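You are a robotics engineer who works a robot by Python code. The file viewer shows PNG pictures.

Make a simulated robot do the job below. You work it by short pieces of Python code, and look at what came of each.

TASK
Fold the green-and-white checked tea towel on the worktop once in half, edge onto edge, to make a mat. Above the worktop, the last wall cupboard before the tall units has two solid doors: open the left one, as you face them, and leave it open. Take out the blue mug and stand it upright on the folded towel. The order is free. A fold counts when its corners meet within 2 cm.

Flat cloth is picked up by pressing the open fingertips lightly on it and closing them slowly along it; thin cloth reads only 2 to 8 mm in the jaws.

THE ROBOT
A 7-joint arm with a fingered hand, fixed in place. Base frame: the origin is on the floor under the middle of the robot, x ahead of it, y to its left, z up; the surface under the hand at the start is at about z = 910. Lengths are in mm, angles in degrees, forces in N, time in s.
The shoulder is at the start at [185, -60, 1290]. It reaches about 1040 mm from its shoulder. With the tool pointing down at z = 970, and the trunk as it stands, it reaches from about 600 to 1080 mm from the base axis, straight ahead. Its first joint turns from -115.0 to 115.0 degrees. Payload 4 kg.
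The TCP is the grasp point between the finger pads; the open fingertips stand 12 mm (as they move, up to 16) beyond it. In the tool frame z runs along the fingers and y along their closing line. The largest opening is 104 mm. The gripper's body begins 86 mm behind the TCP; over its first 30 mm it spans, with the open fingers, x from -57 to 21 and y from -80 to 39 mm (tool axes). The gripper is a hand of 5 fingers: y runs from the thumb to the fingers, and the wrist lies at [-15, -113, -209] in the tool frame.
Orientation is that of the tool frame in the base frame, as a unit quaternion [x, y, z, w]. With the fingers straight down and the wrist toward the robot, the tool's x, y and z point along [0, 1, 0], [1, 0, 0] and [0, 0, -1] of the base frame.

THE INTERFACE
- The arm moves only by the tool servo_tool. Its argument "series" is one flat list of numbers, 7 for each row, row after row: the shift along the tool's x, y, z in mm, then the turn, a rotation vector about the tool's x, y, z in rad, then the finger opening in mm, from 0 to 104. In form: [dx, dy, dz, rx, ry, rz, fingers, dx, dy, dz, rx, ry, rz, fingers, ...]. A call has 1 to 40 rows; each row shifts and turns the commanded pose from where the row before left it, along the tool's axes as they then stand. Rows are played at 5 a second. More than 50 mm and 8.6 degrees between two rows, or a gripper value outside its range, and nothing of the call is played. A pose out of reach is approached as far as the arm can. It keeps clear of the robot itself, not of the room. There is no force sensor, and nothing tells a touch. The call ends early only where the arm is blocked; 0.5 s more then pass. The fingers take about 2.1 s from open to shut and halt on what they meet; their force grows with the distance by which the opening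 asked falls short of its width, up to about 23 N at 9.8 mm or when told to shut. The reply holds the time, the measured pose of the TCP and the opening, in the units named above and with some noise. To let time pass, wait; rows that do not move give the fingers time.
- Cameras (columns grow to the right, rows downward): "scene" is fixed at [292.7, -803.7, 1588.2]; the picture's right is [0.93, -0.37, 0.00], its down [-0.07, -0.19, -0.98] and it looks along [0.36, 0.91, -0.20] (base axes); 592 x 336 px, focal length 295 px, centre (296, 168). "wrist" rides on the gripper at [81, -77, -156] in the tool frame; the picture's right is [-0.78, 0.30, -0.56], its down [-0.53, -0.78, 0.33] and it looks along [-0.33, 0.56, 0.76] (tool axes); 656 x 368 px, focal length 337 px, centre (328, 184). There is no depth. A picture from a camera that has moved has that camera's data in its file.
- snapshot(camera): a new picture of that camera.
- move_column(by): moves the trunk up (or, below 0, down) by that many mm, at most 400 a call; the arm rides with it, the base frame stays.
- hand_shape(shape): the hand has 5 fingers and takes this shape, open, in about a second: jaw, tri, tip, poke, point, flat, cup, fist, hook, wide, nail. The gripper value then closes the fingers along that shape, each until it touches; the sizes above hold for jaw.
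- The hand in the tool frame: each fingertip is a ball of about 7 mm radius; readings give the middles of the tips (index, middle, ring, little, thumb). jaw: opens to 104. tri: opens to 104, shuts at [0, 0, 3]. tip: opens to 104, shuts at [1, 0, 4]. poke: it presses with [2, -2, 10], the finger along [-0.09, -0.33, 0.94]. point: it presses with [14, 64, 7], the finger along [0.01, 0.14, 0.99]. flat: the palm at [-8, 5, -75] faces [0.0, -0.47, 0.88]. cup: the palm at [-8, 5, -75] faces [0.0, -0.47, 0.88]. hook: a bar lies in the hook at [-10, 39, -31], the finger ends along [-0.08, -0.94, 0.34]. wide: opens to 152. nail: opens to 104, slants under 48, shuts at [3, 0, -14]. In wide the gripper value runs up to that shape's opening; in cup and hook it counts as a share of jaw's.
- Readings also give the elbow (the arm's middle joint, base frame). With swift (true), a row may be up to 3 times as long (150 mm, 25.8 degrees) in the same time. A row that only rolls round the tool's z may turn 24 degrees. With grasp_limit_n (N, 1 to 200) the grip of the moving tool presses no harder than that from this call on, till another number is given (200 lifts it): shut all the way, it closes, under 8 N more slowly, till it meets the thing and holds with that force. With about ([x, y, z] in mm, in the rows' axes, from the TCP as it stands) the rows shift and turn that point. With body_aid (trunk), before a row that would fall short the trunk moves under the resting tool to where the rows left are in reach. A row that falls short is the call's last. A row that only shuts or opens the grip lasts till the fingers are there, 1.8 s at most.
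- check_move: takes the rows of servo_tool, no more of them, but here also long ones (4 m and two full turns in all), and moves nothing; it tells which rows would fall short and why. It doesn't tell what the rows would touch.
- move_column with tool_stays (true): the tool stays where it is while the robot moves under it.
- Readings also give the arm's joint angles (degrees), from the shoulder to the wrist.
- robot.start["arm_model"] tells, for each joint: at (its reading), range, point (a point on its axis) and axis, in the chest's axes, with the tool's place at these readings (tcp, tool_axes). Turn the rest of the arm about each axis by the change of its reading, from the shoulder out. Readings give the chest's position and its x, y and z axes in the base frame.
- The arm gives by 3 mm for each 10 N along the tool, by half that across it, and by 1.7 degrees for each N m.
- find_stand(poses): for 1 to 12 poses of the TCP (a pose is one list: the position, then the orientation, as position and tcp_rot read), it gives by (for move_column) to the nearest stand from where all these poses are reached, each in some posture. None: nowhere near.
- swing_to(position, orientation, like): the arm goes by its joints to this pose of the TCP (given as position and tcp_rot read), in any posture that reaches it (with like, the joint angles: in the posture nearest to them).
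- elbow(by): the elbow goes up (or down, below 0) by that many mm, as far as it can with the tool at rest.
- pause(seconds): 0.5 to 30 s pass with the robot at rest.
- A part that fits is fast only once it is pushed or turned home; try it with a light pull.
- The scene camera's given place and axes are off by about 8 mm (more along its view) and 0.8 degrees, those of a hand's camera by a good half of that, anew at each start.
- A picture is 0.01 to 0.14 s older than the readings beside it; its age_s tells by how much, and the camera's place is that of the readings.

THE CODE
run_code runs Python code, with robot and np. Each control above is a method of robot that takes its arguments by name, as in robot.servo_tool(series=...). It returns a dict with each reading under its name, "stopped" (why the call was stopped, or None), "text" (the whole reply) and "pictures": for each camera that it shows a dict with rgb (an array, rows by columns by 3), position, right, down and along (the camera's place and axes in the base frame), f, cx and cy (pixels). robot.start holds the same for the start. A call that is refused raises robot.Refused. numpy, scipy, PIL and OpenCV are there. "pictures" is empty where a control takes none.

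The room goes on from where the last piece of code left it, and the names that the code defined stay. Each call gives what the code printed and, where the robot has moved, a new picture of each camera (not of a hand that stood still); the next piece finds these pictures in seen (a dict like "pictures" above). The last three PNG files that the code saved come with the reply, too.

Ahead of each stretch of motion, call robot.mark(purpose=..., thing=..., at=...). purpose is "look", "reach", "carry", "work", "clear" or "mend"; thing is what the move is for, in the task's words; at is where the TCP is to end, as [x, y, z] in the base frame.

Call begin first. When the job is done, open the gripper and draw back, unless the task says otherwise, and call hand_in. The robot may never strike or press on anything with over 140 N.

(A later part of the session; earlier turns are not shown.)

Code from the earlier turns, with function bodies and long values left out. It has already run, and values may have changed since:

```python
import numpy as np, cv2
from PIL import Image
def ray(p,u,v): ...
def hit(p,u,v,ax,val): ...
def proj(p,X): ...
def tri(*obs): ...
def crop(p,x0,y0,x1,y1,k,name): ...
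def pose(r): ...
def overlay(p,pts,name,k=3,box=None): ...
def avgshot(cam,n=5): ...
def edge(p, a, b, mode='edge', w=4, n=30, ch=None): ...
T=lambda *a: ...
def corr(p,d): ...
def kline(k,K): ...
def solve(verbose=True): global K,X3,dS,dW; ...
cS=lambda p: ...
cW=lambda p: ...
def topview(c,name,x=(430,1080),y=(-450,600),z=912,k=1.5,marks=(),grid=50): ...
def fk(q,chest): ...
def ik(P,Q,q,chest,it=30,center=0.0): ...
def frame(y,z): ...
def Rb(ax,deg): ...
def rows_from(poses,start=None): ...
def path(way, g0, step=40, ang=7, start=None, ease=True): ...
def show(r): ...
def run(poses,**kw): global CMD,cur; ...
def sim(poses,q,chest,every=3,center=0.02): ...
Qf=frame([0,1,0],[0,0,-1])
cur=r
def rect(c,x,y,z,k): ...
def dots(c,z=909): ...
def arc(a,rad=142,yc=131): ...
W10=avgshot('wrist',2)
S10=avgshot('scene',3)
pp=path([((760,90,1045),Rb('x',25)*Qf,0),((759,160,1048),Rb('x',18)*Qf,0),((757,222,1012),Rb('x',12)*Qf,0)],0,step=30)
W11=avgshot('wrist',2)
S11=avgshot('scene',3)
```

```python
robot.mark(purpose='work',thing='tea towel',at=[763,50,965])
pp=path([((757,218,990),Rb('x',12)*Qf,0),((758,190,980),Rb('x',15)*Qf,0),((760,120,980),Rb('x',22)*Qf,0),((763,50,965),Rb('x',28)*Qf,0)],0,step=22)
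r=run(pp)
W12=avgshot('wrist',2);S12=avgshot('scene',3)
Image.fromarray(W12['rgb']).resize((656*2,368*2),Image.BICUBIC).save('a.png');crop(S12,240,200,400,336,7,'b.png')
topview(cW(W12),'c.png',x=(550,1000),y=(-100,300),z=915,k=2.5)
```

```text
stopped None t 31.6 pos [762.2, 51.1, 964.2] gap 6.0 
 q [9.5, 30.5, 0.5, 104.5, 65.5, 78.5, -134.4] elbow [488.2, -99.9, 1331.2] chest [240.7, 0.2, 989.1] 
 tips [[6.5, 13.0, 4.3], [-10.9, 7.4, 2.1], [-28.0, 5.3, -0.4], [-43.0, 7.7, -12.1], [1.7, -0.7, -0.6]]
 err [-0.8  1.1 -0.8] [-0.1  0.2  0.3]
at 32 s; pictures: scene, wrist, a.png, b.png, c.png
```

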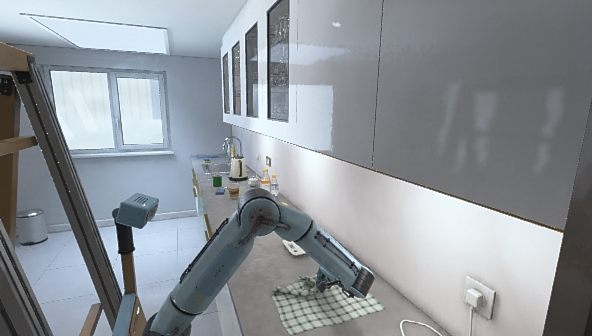

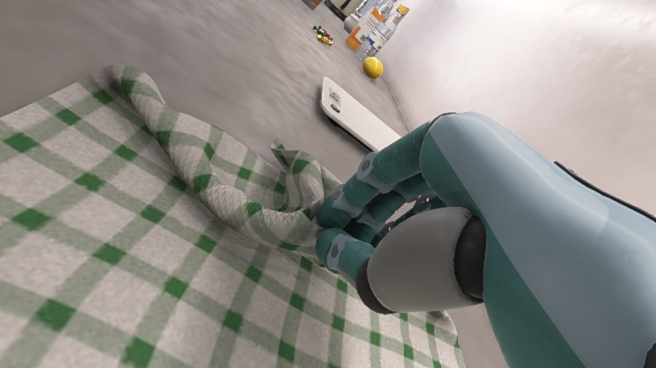

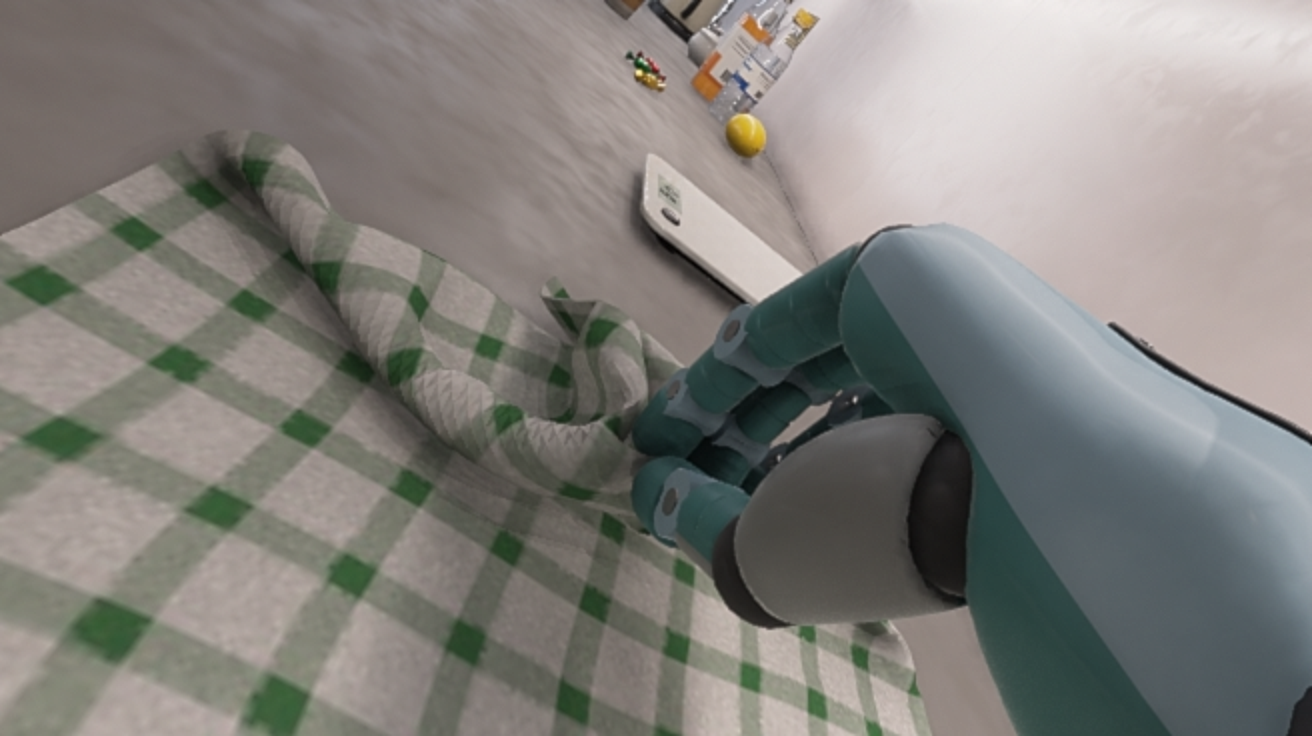

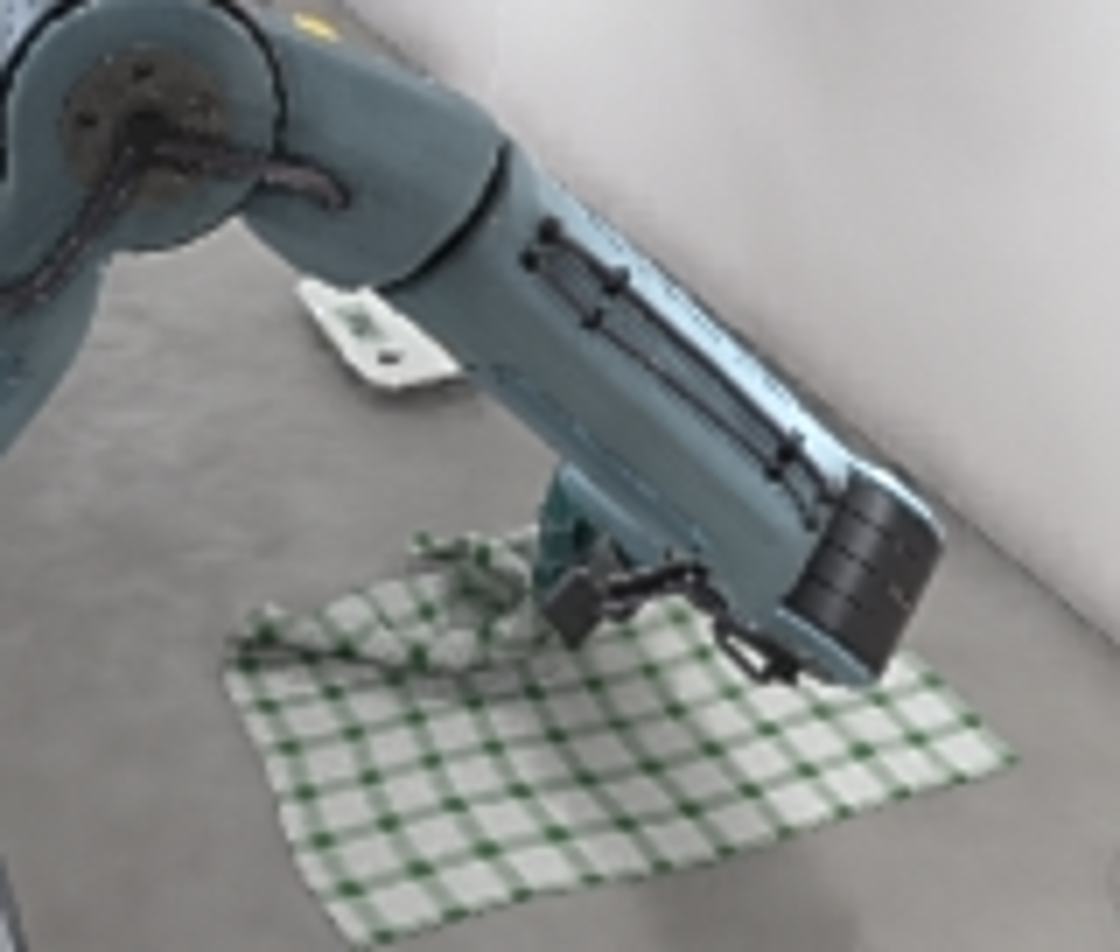

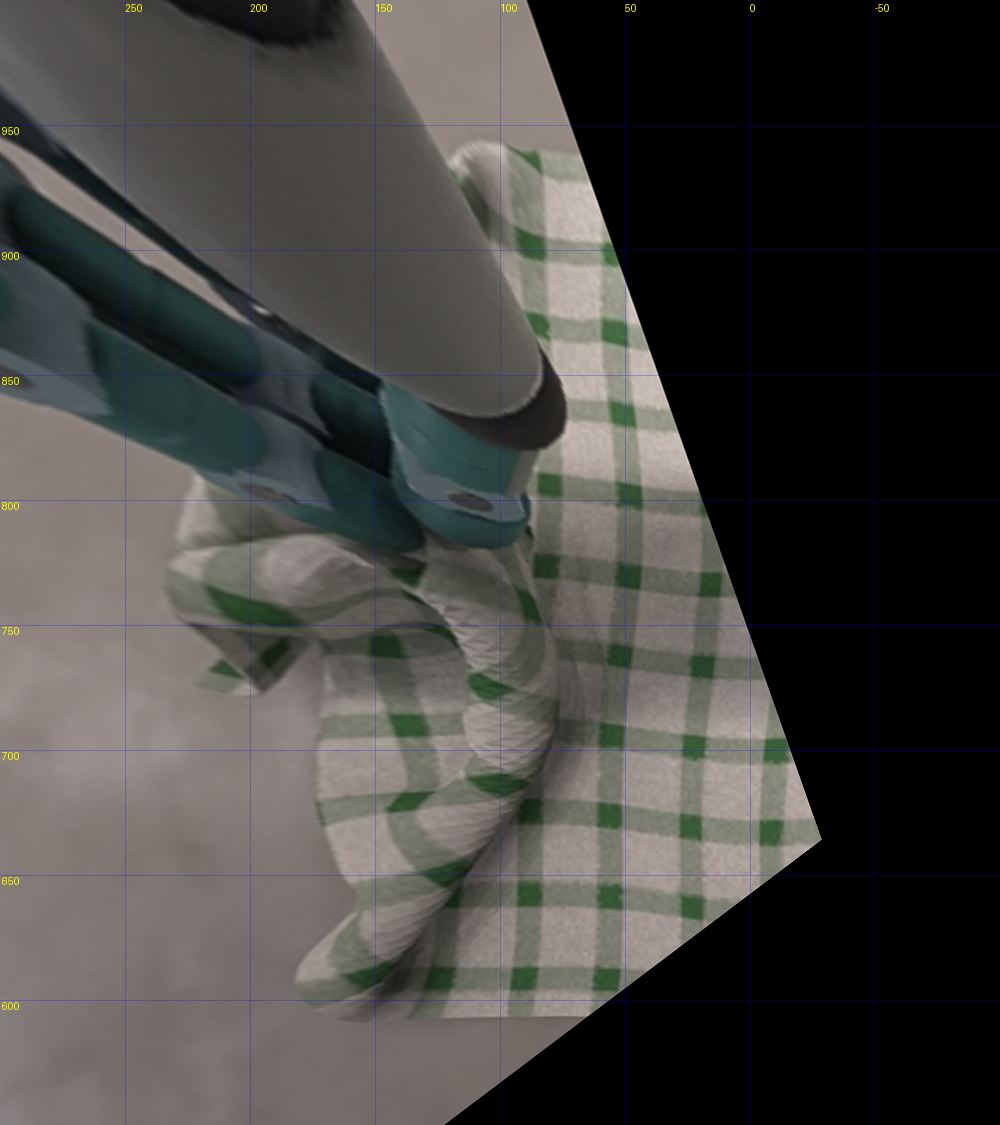

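```python
crop(W12,200,120,370,270,7,'a.png');crop(S12,265,260,345,310,15,'b.png')
print(tri((cW(W12),554/2,278/2),(cS(S12),240+420/7,200+535/7)),tri((cW(W12),542/2,294/2),(cS(S12),240+412/7,200+548/7)))
```

```text
(array([718.1, 163.5, 943.6]), [1.9, 1.9]) (array([720.5, 179.7, 925.8]), [1.5, 1.5])
at 32 s; pictures: a.png, b.png
```

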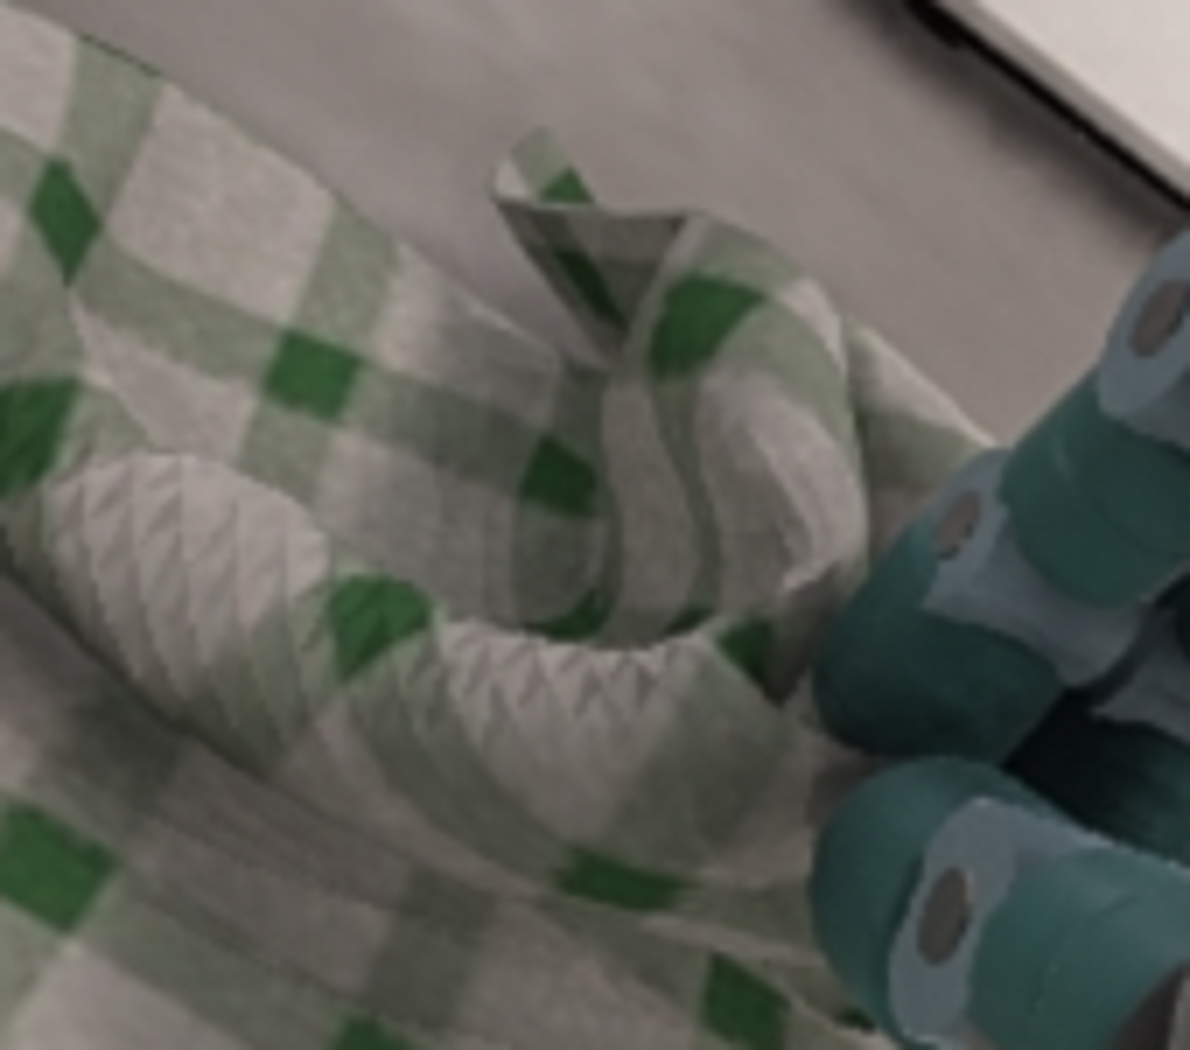

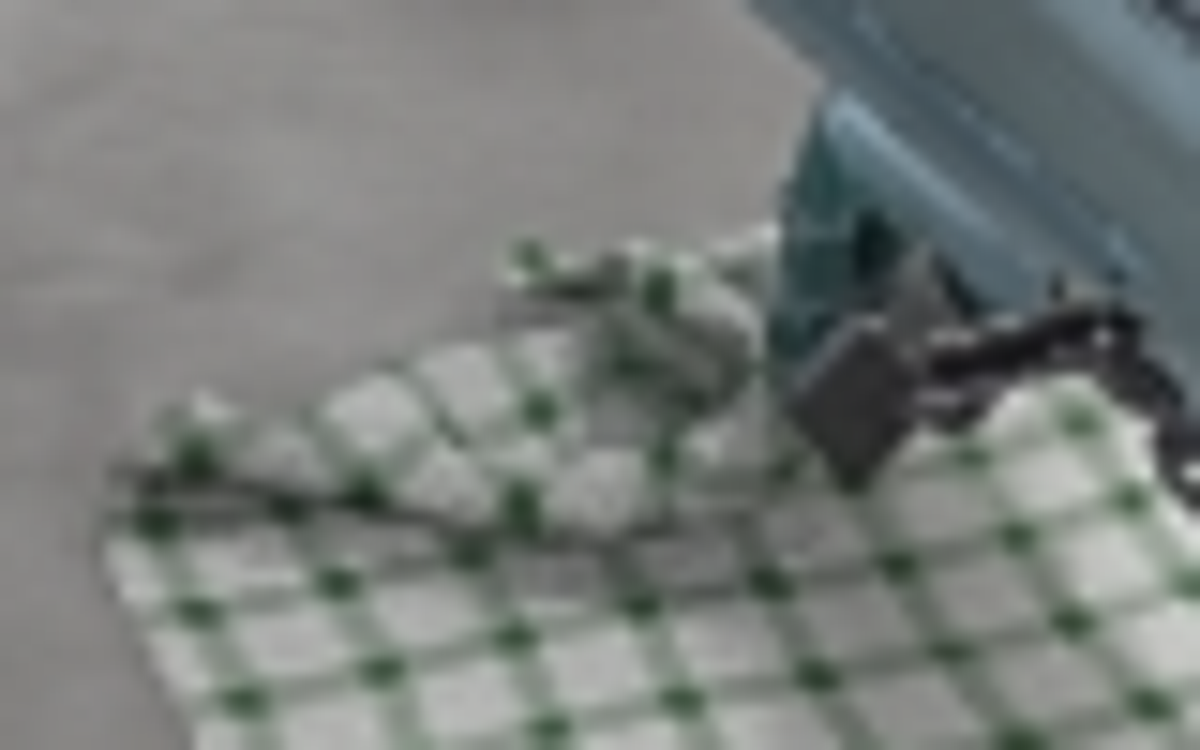

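```python
robot.mark(purpose='work',thing='tea towel',at=[765,0,950])
pp=path([((764,22,958),Rb('x',30)*Qf,0),((765,0,950),Rb('x',30)*Qf,0)],0,step=15)
r=run(pp)
W13=avgshot('wrist',2);S13=avgshot('scene',3)
Image.fromarray(W13['rgb']).resize((656*2,368*2),Image.BICUBIC).save('a.png');crop(S13,260,250,390,336,9,'b.png')
topview(cW(W13),'c.png',x=(550,1000),y=(-100,300),z=915,k=2.5)
```

```text
stopped None t 33.4 pos [764.0, 1.1, 949.3] gap 6.0 
 q [14.7, 33.8, -0.2, 102.7, 64.0, 83.2, -138.0] elbow [500.4, -129.9, 1318.9] chest [240.7, 0.1, 989.1] 
 tips [[6.5, 13.0, 4.3], [-10.9, 7.4, 2.1], [-28.0, 5.3, -0.4], [-43.0, 7.7, -12.1], [1.7, -0.7, -0.6]]
 err [-1.   1.1 -0.7] [0.1 0.  0. ]
at 33 s; pictures: scene, wrist, a.png, b.png, c.png
```

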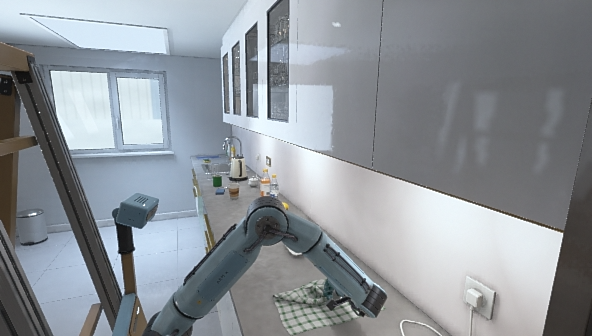

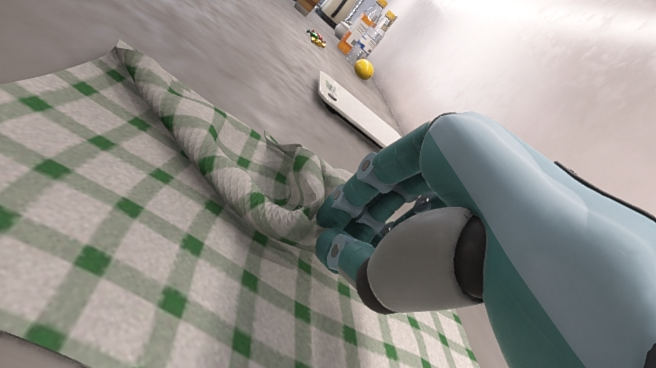

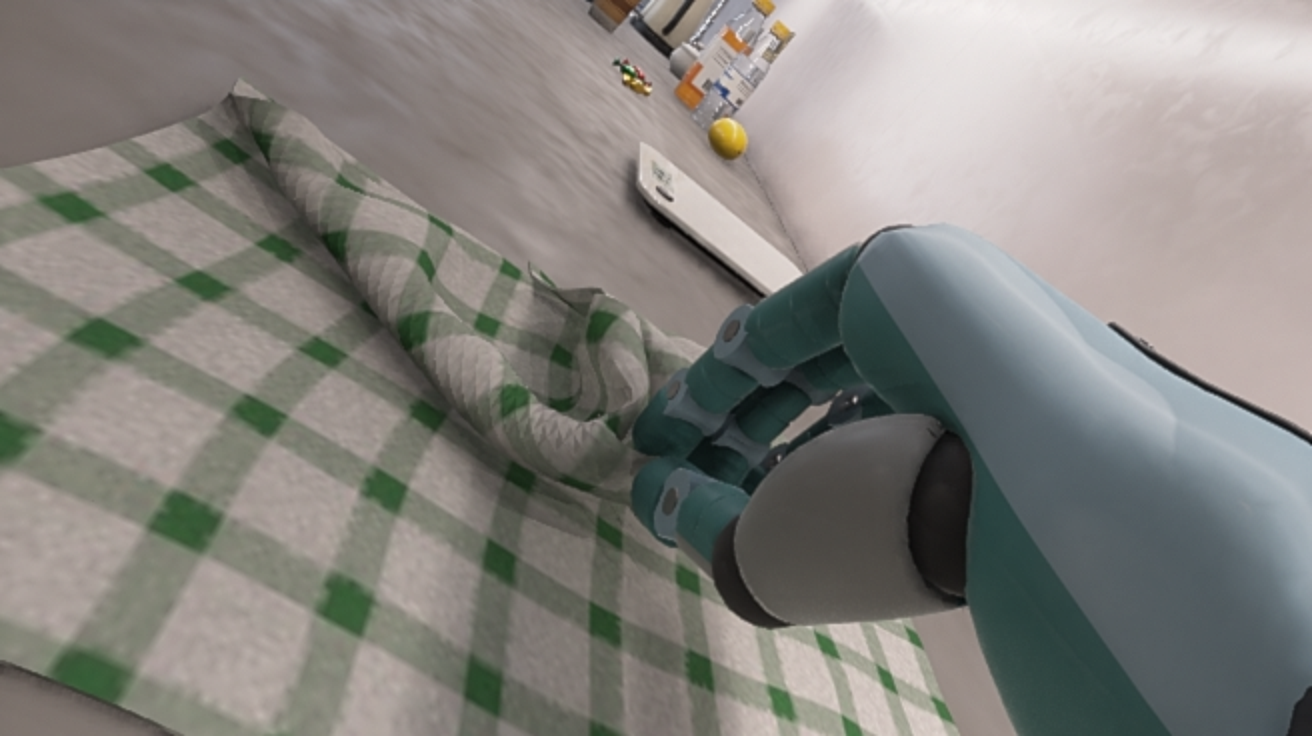

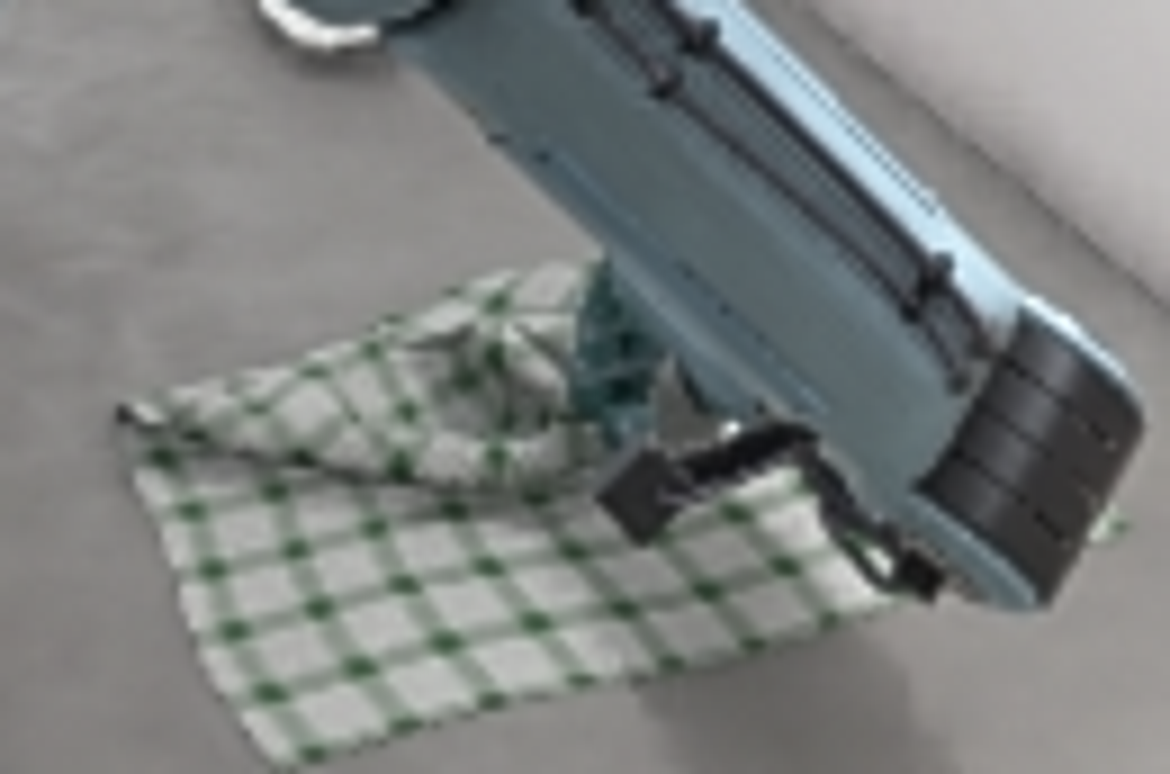

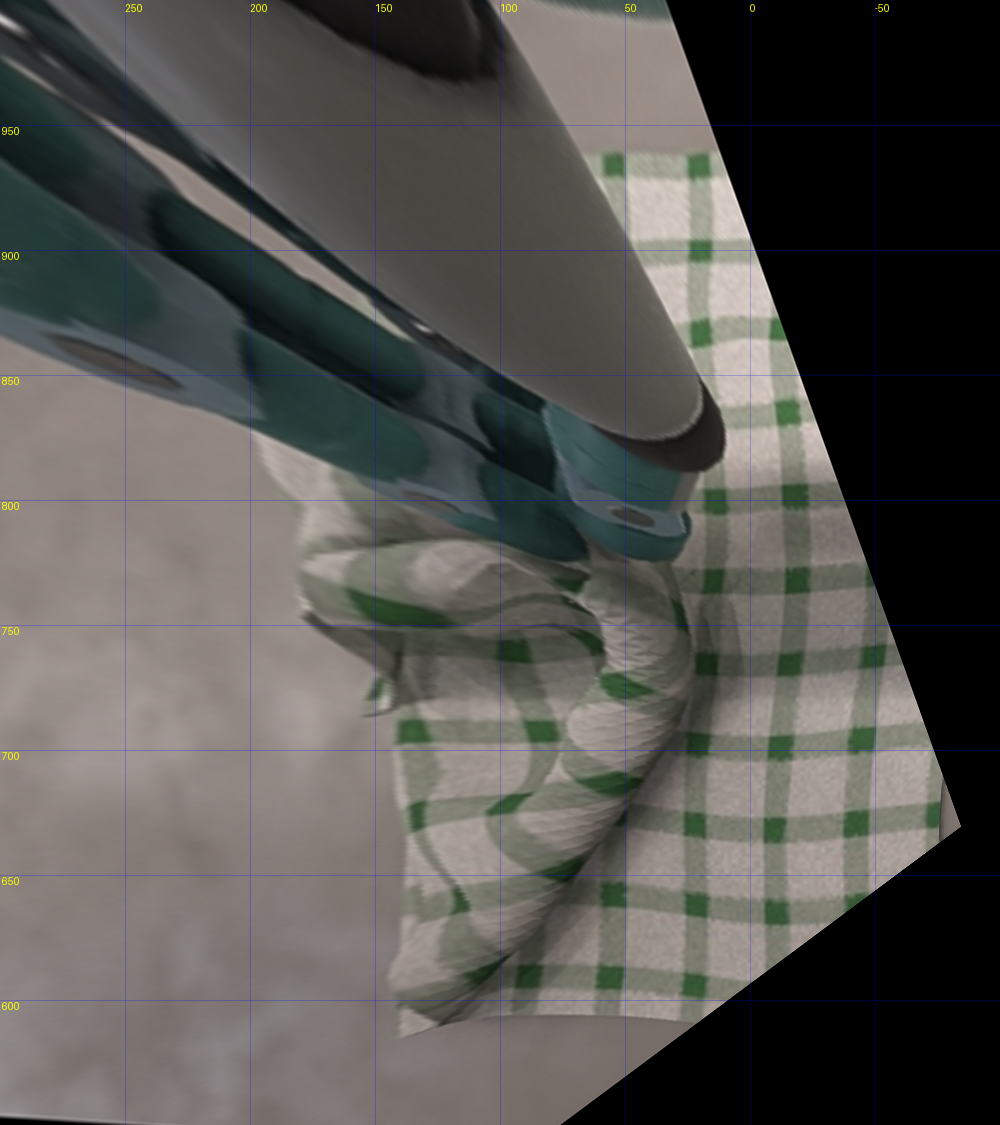

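```python
robot.mark(purpose='work',thing='tea towel',at=[765,-10,932])
Q30=Rb('x',30)*Qf
r=run([((765,-5,943),Q30,0),((765,-9,936),Q30,0),((765,-10,932),Q30,0)])
robot.mark(purpose='clear',thing='tea towel',at=[800,30,1070])
r=run([((765,-10,932),Q30,10),((765,-11,934),Q30,20),((765,-14,939),Q30,28),((765,-18,950),Q30,32)]+path([((775,-10,1010),Rb('x',15)*Qf,40),((800,30,1070),Rb('x',0)*Qf,44)],32,start=(np.array([765,-18,950.]),Q30)))
W14=avgshot('wrist',2);S14=avgshot('scene',3)
Image.fromarray(W14['rgb']).resize((656*2,368*2),Image.BICUBIC).save('a.png');crop(S14,260,250,390,336,9,'b.png')
topview(cW(W14),'c.png',x=(550,1000),y=(-120,300),z=920,k=2.5)
```

```text
stopped None t 34.5 pos [763.2, -8.4, 931.7] gap 6.0 
 q [15.6, 35.6, -0.3, 102.9, 63.5, 83.0, -140.1] elbow [509.2, -136.1, 1309.5] chest [240.7, 0.1, 989.1] 
 tips [[6.5, 13.0, 4.3], [-10.9, 7.4, 2.1], [-28.0, 5.3, -0.4], [-43.0, 7.7, -12.1], [1.7, -0.7, -0.6]]
 err [-1.8  1.6 -0.3] [0.1 0.  0. ]
stopped None t 37.5 pos [801.0, 32.0, 1068.8] gap 42.5 
 q [-1.7, 23.7, -5.3, 85.2, 40.2, 77.4, -104.5] elbow [446.0, -57.3, 1360.6] chest [240.7, 0.3, 989.0] 
 tips [[5.8, 29.4, 4.0], [-10.7, 28.9, 3.9], [-27.8, 28.9, 0.3], [-42.9, 31.4, -12.6], [-0.5, -29.7, 3.0]]
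 err [ 1.   2.  -1.2] [ 0.  -0.1  0. ]
at 37 s; pictures: scene, wrist, a.png, b.png, c.png
```

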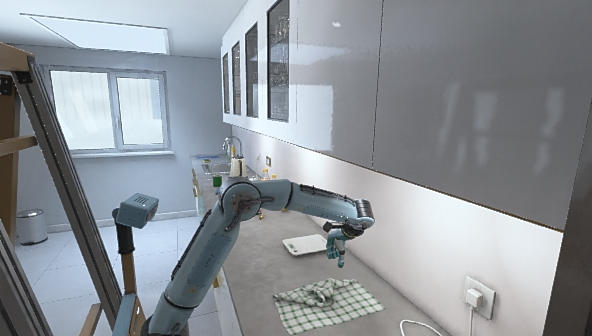

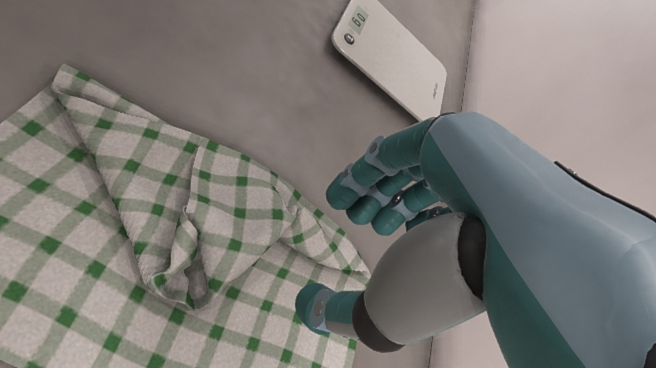

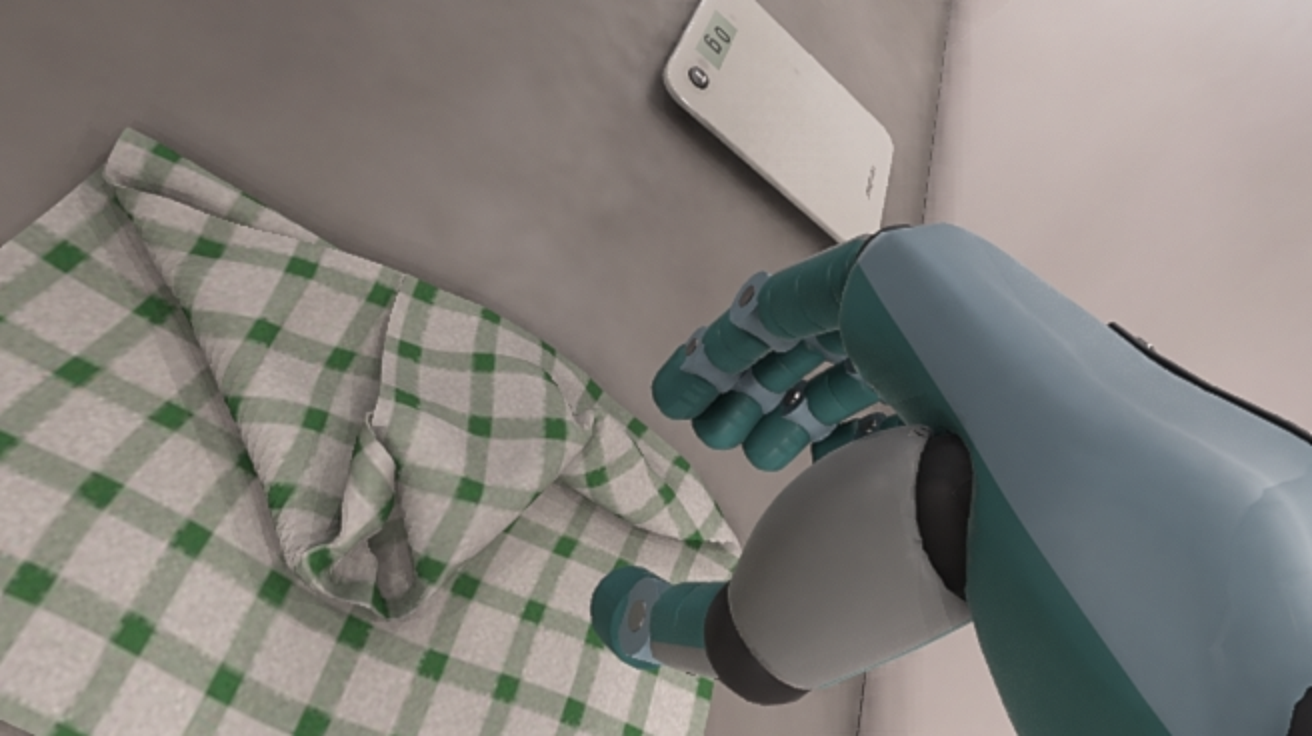

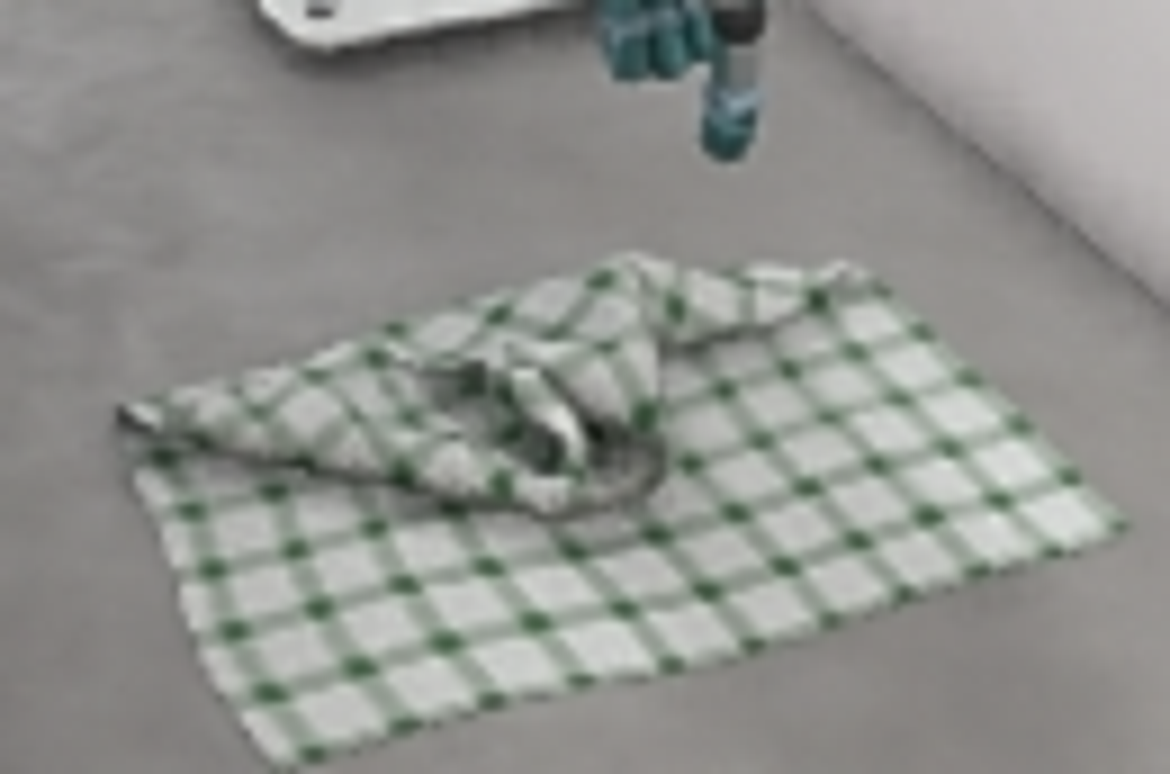

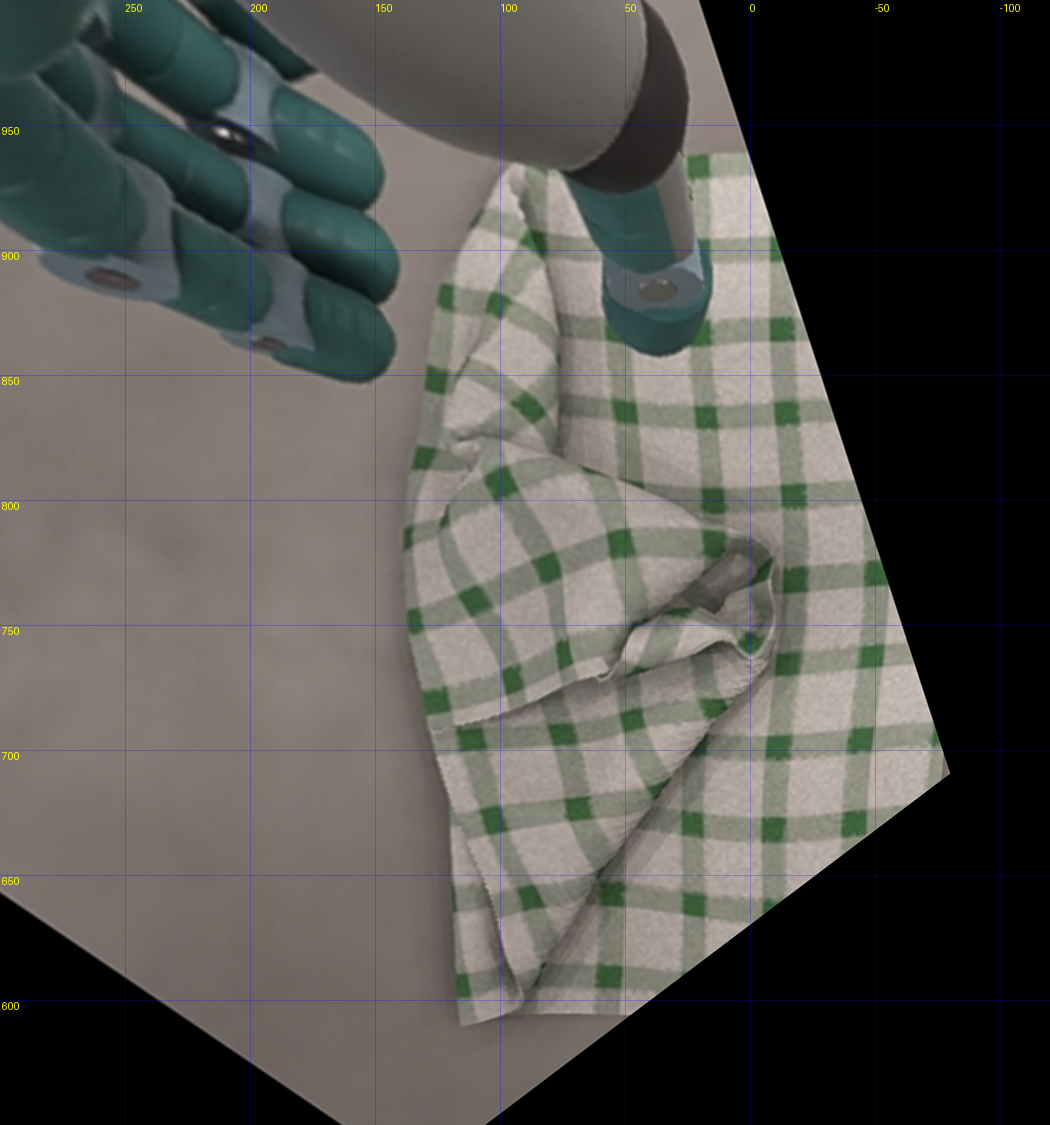

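```python
crop(W14,140,115,310,320,6,'a.png');crop(S14,285,270,345,315,20,'b.png')
cw=cW(W14);cs=cS(S14)
def epi(cA,u,v,cB,zs=(911,921,931,941)):
    return [(z,hit(cA,u,v,2,z).round(),proj(cB,hit(cA,u,v,2,z))) for z in zs]
for nm,uv in {'B':(412/2,277/2),'c1':(424/2,290/2),'c2':(490/2,316/2),'c3':(548/2,348/2),'l2':(408/2,351/2),'m':(484/2,361/2),'kink':(368/2,418/2)}.items():
    print(nm,[(z,X,((p-(285,270))*20).round()) for z,X,p in epi(cw,*uv,cs)])
```

```text
B [(911, array([711., 134., 911.]), array([317., 380.])), (921, array([711., 128., 921.]), array([331., 350.])), (931, array([711., 122., 931.]), array([345., 319.])), (941, array([711., 116., 941.]), array([359., 289.]))]
c1 [(911, array([719., 131., 911.]), array([360., 378.])), (921, array([719., 126., 921.]), array([373., 348.])), (931, array([719., 120., 931.]), array([386., 318.])), (941, array([719., 114., 941.]), array([399., 287.]))]
c2 [(911, array([752., 139., 911.]), array([502., 318.])), (921, array([751., 133., 921.]), array([510., 290.])), (931, array([750., 127., 931.]), array([519., 262.])), (941, array([749., 121., 941.]), array([528., 233.]))]
c3 [(911, array([787., 142., 911.]), array([654., 273.])), (921, array([784., 136., 921.]), array([658., 247.])), (931, array([782., 130., 931.]), array([663., 220.])), (941, array([780., 124., 941.]), array([668., 193.]))]
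l2 [(911, array([728.,  99., 911.]), array([474., 465.])), (921, array([728.,  94., 921.]), array([484., 432.])), (931, array([727.,  90., 931.]), array([494., 398.])), (941, array([727.,  85., 941.]), array([504., 365.]))]
m [(911, array([761., 116., 911.]), array([594., 377.])), (921, array([759., 110., 921.]), array([600., 347.])), (931, array([758., 105., 931.]), array([607., 317.])), (941, array([757., 100., 941.]), array([613., 286.]))]
kink [(911, array([729.,  62., 911.]), array([565., 581.])), (921, array([729.,  58., 921.]), array([573., 544.])), (931, array([729.,  55., 931.]), array([581., 506.])), (941, array([728.,  51., 941.]), array([588., 469.]))]
at 37 s; pictures: a.png, b.png
```

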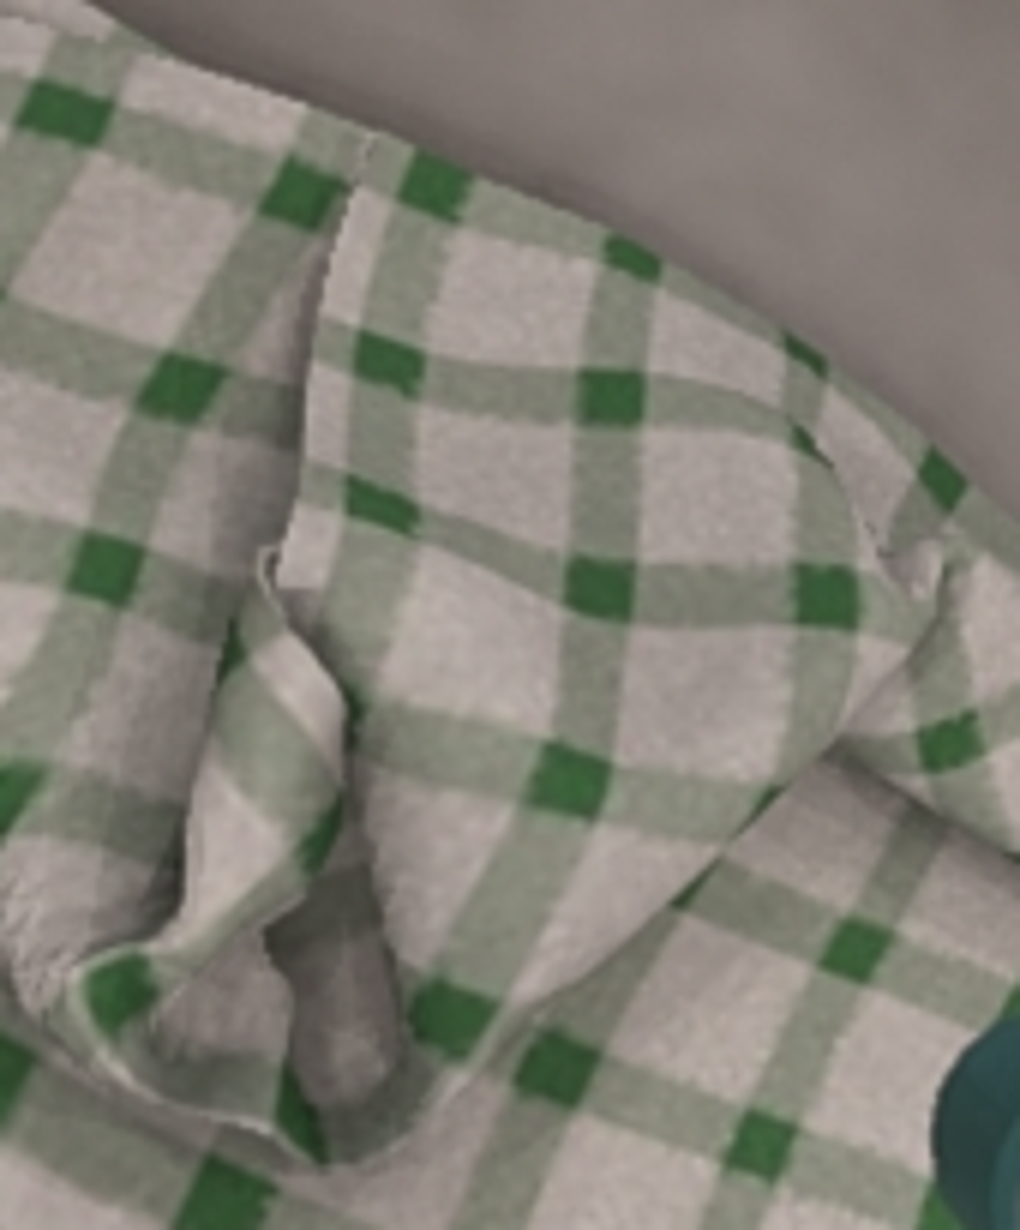

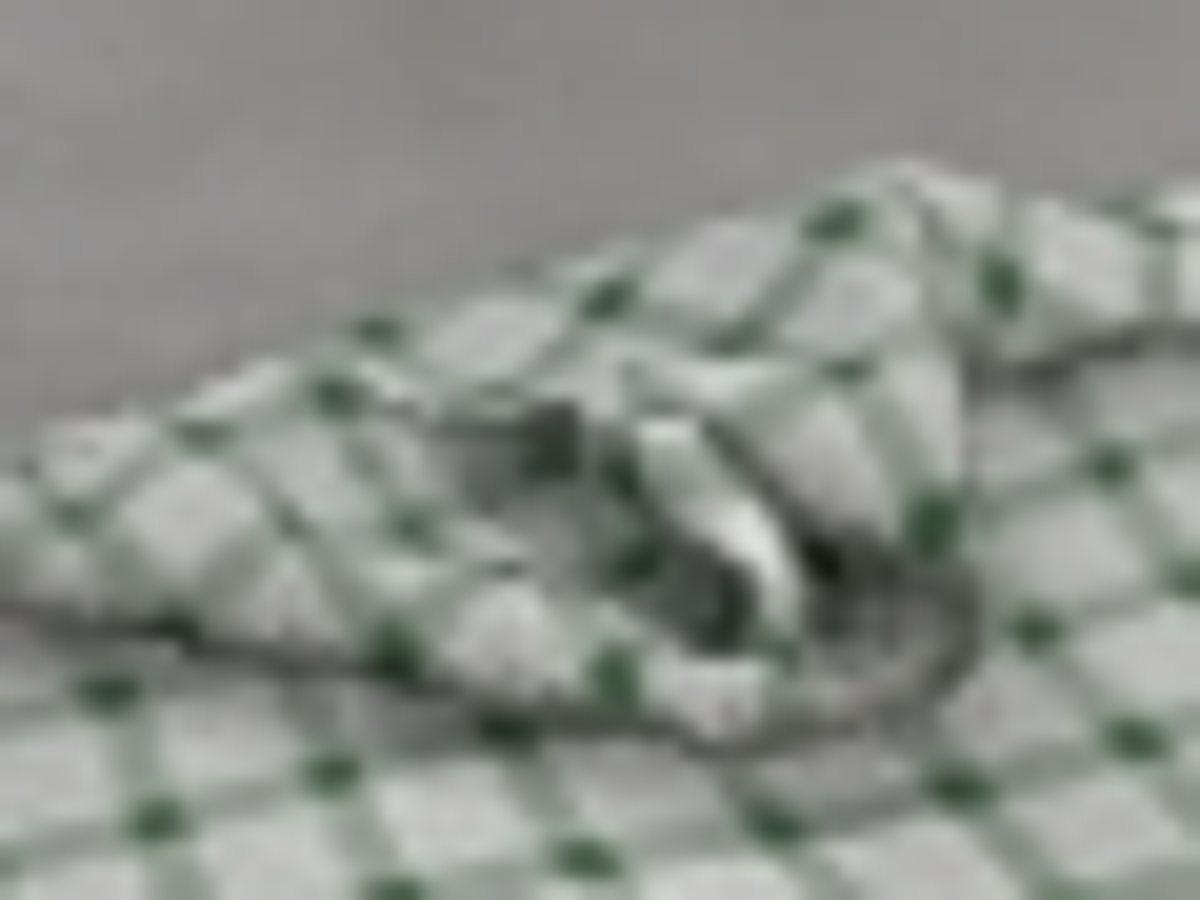

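```python
def Qyt(yaw,tilt): return Rb('z',yaw)*Rb('y',-tilt)*frame([1,0,0],[0,0,-1])
print(Qyt(10,25).as_matrix().round(2).tolist())
robot.mark(purpose='reach',thing='tea towel corner',at=[712,90,990])
pp=path([((740,65,1035),Qyt(45,12),42),((712,90,990),Qyt(10,25),40)],44,step=30)
sim(pp,cur['joint angles'],np.array(cur['chest position']),4)
r=run(pp)
W15=avgshot('wrist',2);S15=avgshot('scene',3)
Image.fromarray(W15['rgb']).resize((656*3,368*3),Image.BICUBIC).save('a.png');crop(S15,260,250,390,336,9,'b.png')
```

```text
[[-0.17, 0.89, 0.42], [0.98, 0.16, 0.07], [0.0, 0.42, -0.91]]
0 [ 795.   33. 1068.] q [  -2.   22.   -6.   88.   42.   75. -104.] err 0 0 elb [ 436.  -58. 1368.] wr [ 801.  -85. 1276.]
4 [ 756.   54. 1048.] q [ -3.  10.  -6. 111.  57.  49. -98.] err 0 0 elb [ 352.  -57. 1400.] wr [ 694.  -74. 1240.]
8 [ 729.   74. 1022.] q [  -7.    1.   -2.  131.   96.   22. -114.] err 0 0 elb [ 289.  -55. 1412.] wr [ 594.  -28. 1190.]
12 [712.  90. 990.] q [ -24.    1.   -5.  144.  164.   25. -172.] err 55 18 elb [ 281.  -45. 1413.] wr [ 519.   37. 1131.]
stopped None t 44.0 pos [711.6, 92.0, 990.8] gap 39.7 
 q [-100.3, 27.4, -94.0, 142.8, 148.2, 31.1, -128.8] elbow [246.2, 140.6, 1368.8] chest [240.4, 0.7, 989.3] 
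 tips [[5.7, 27.7, 3.4], [-10.6, 26.8, 4.6], [-26.9, 28.3, 1.0], [-43.3, 30.1, -12.9], [0.2, -28.2, 3.1]]
 err [-0.4  2.   0.8] [ 0.3 -0.1 -0. ]
at 44 s; pictures: scene, wrist, a.png, b.png
```

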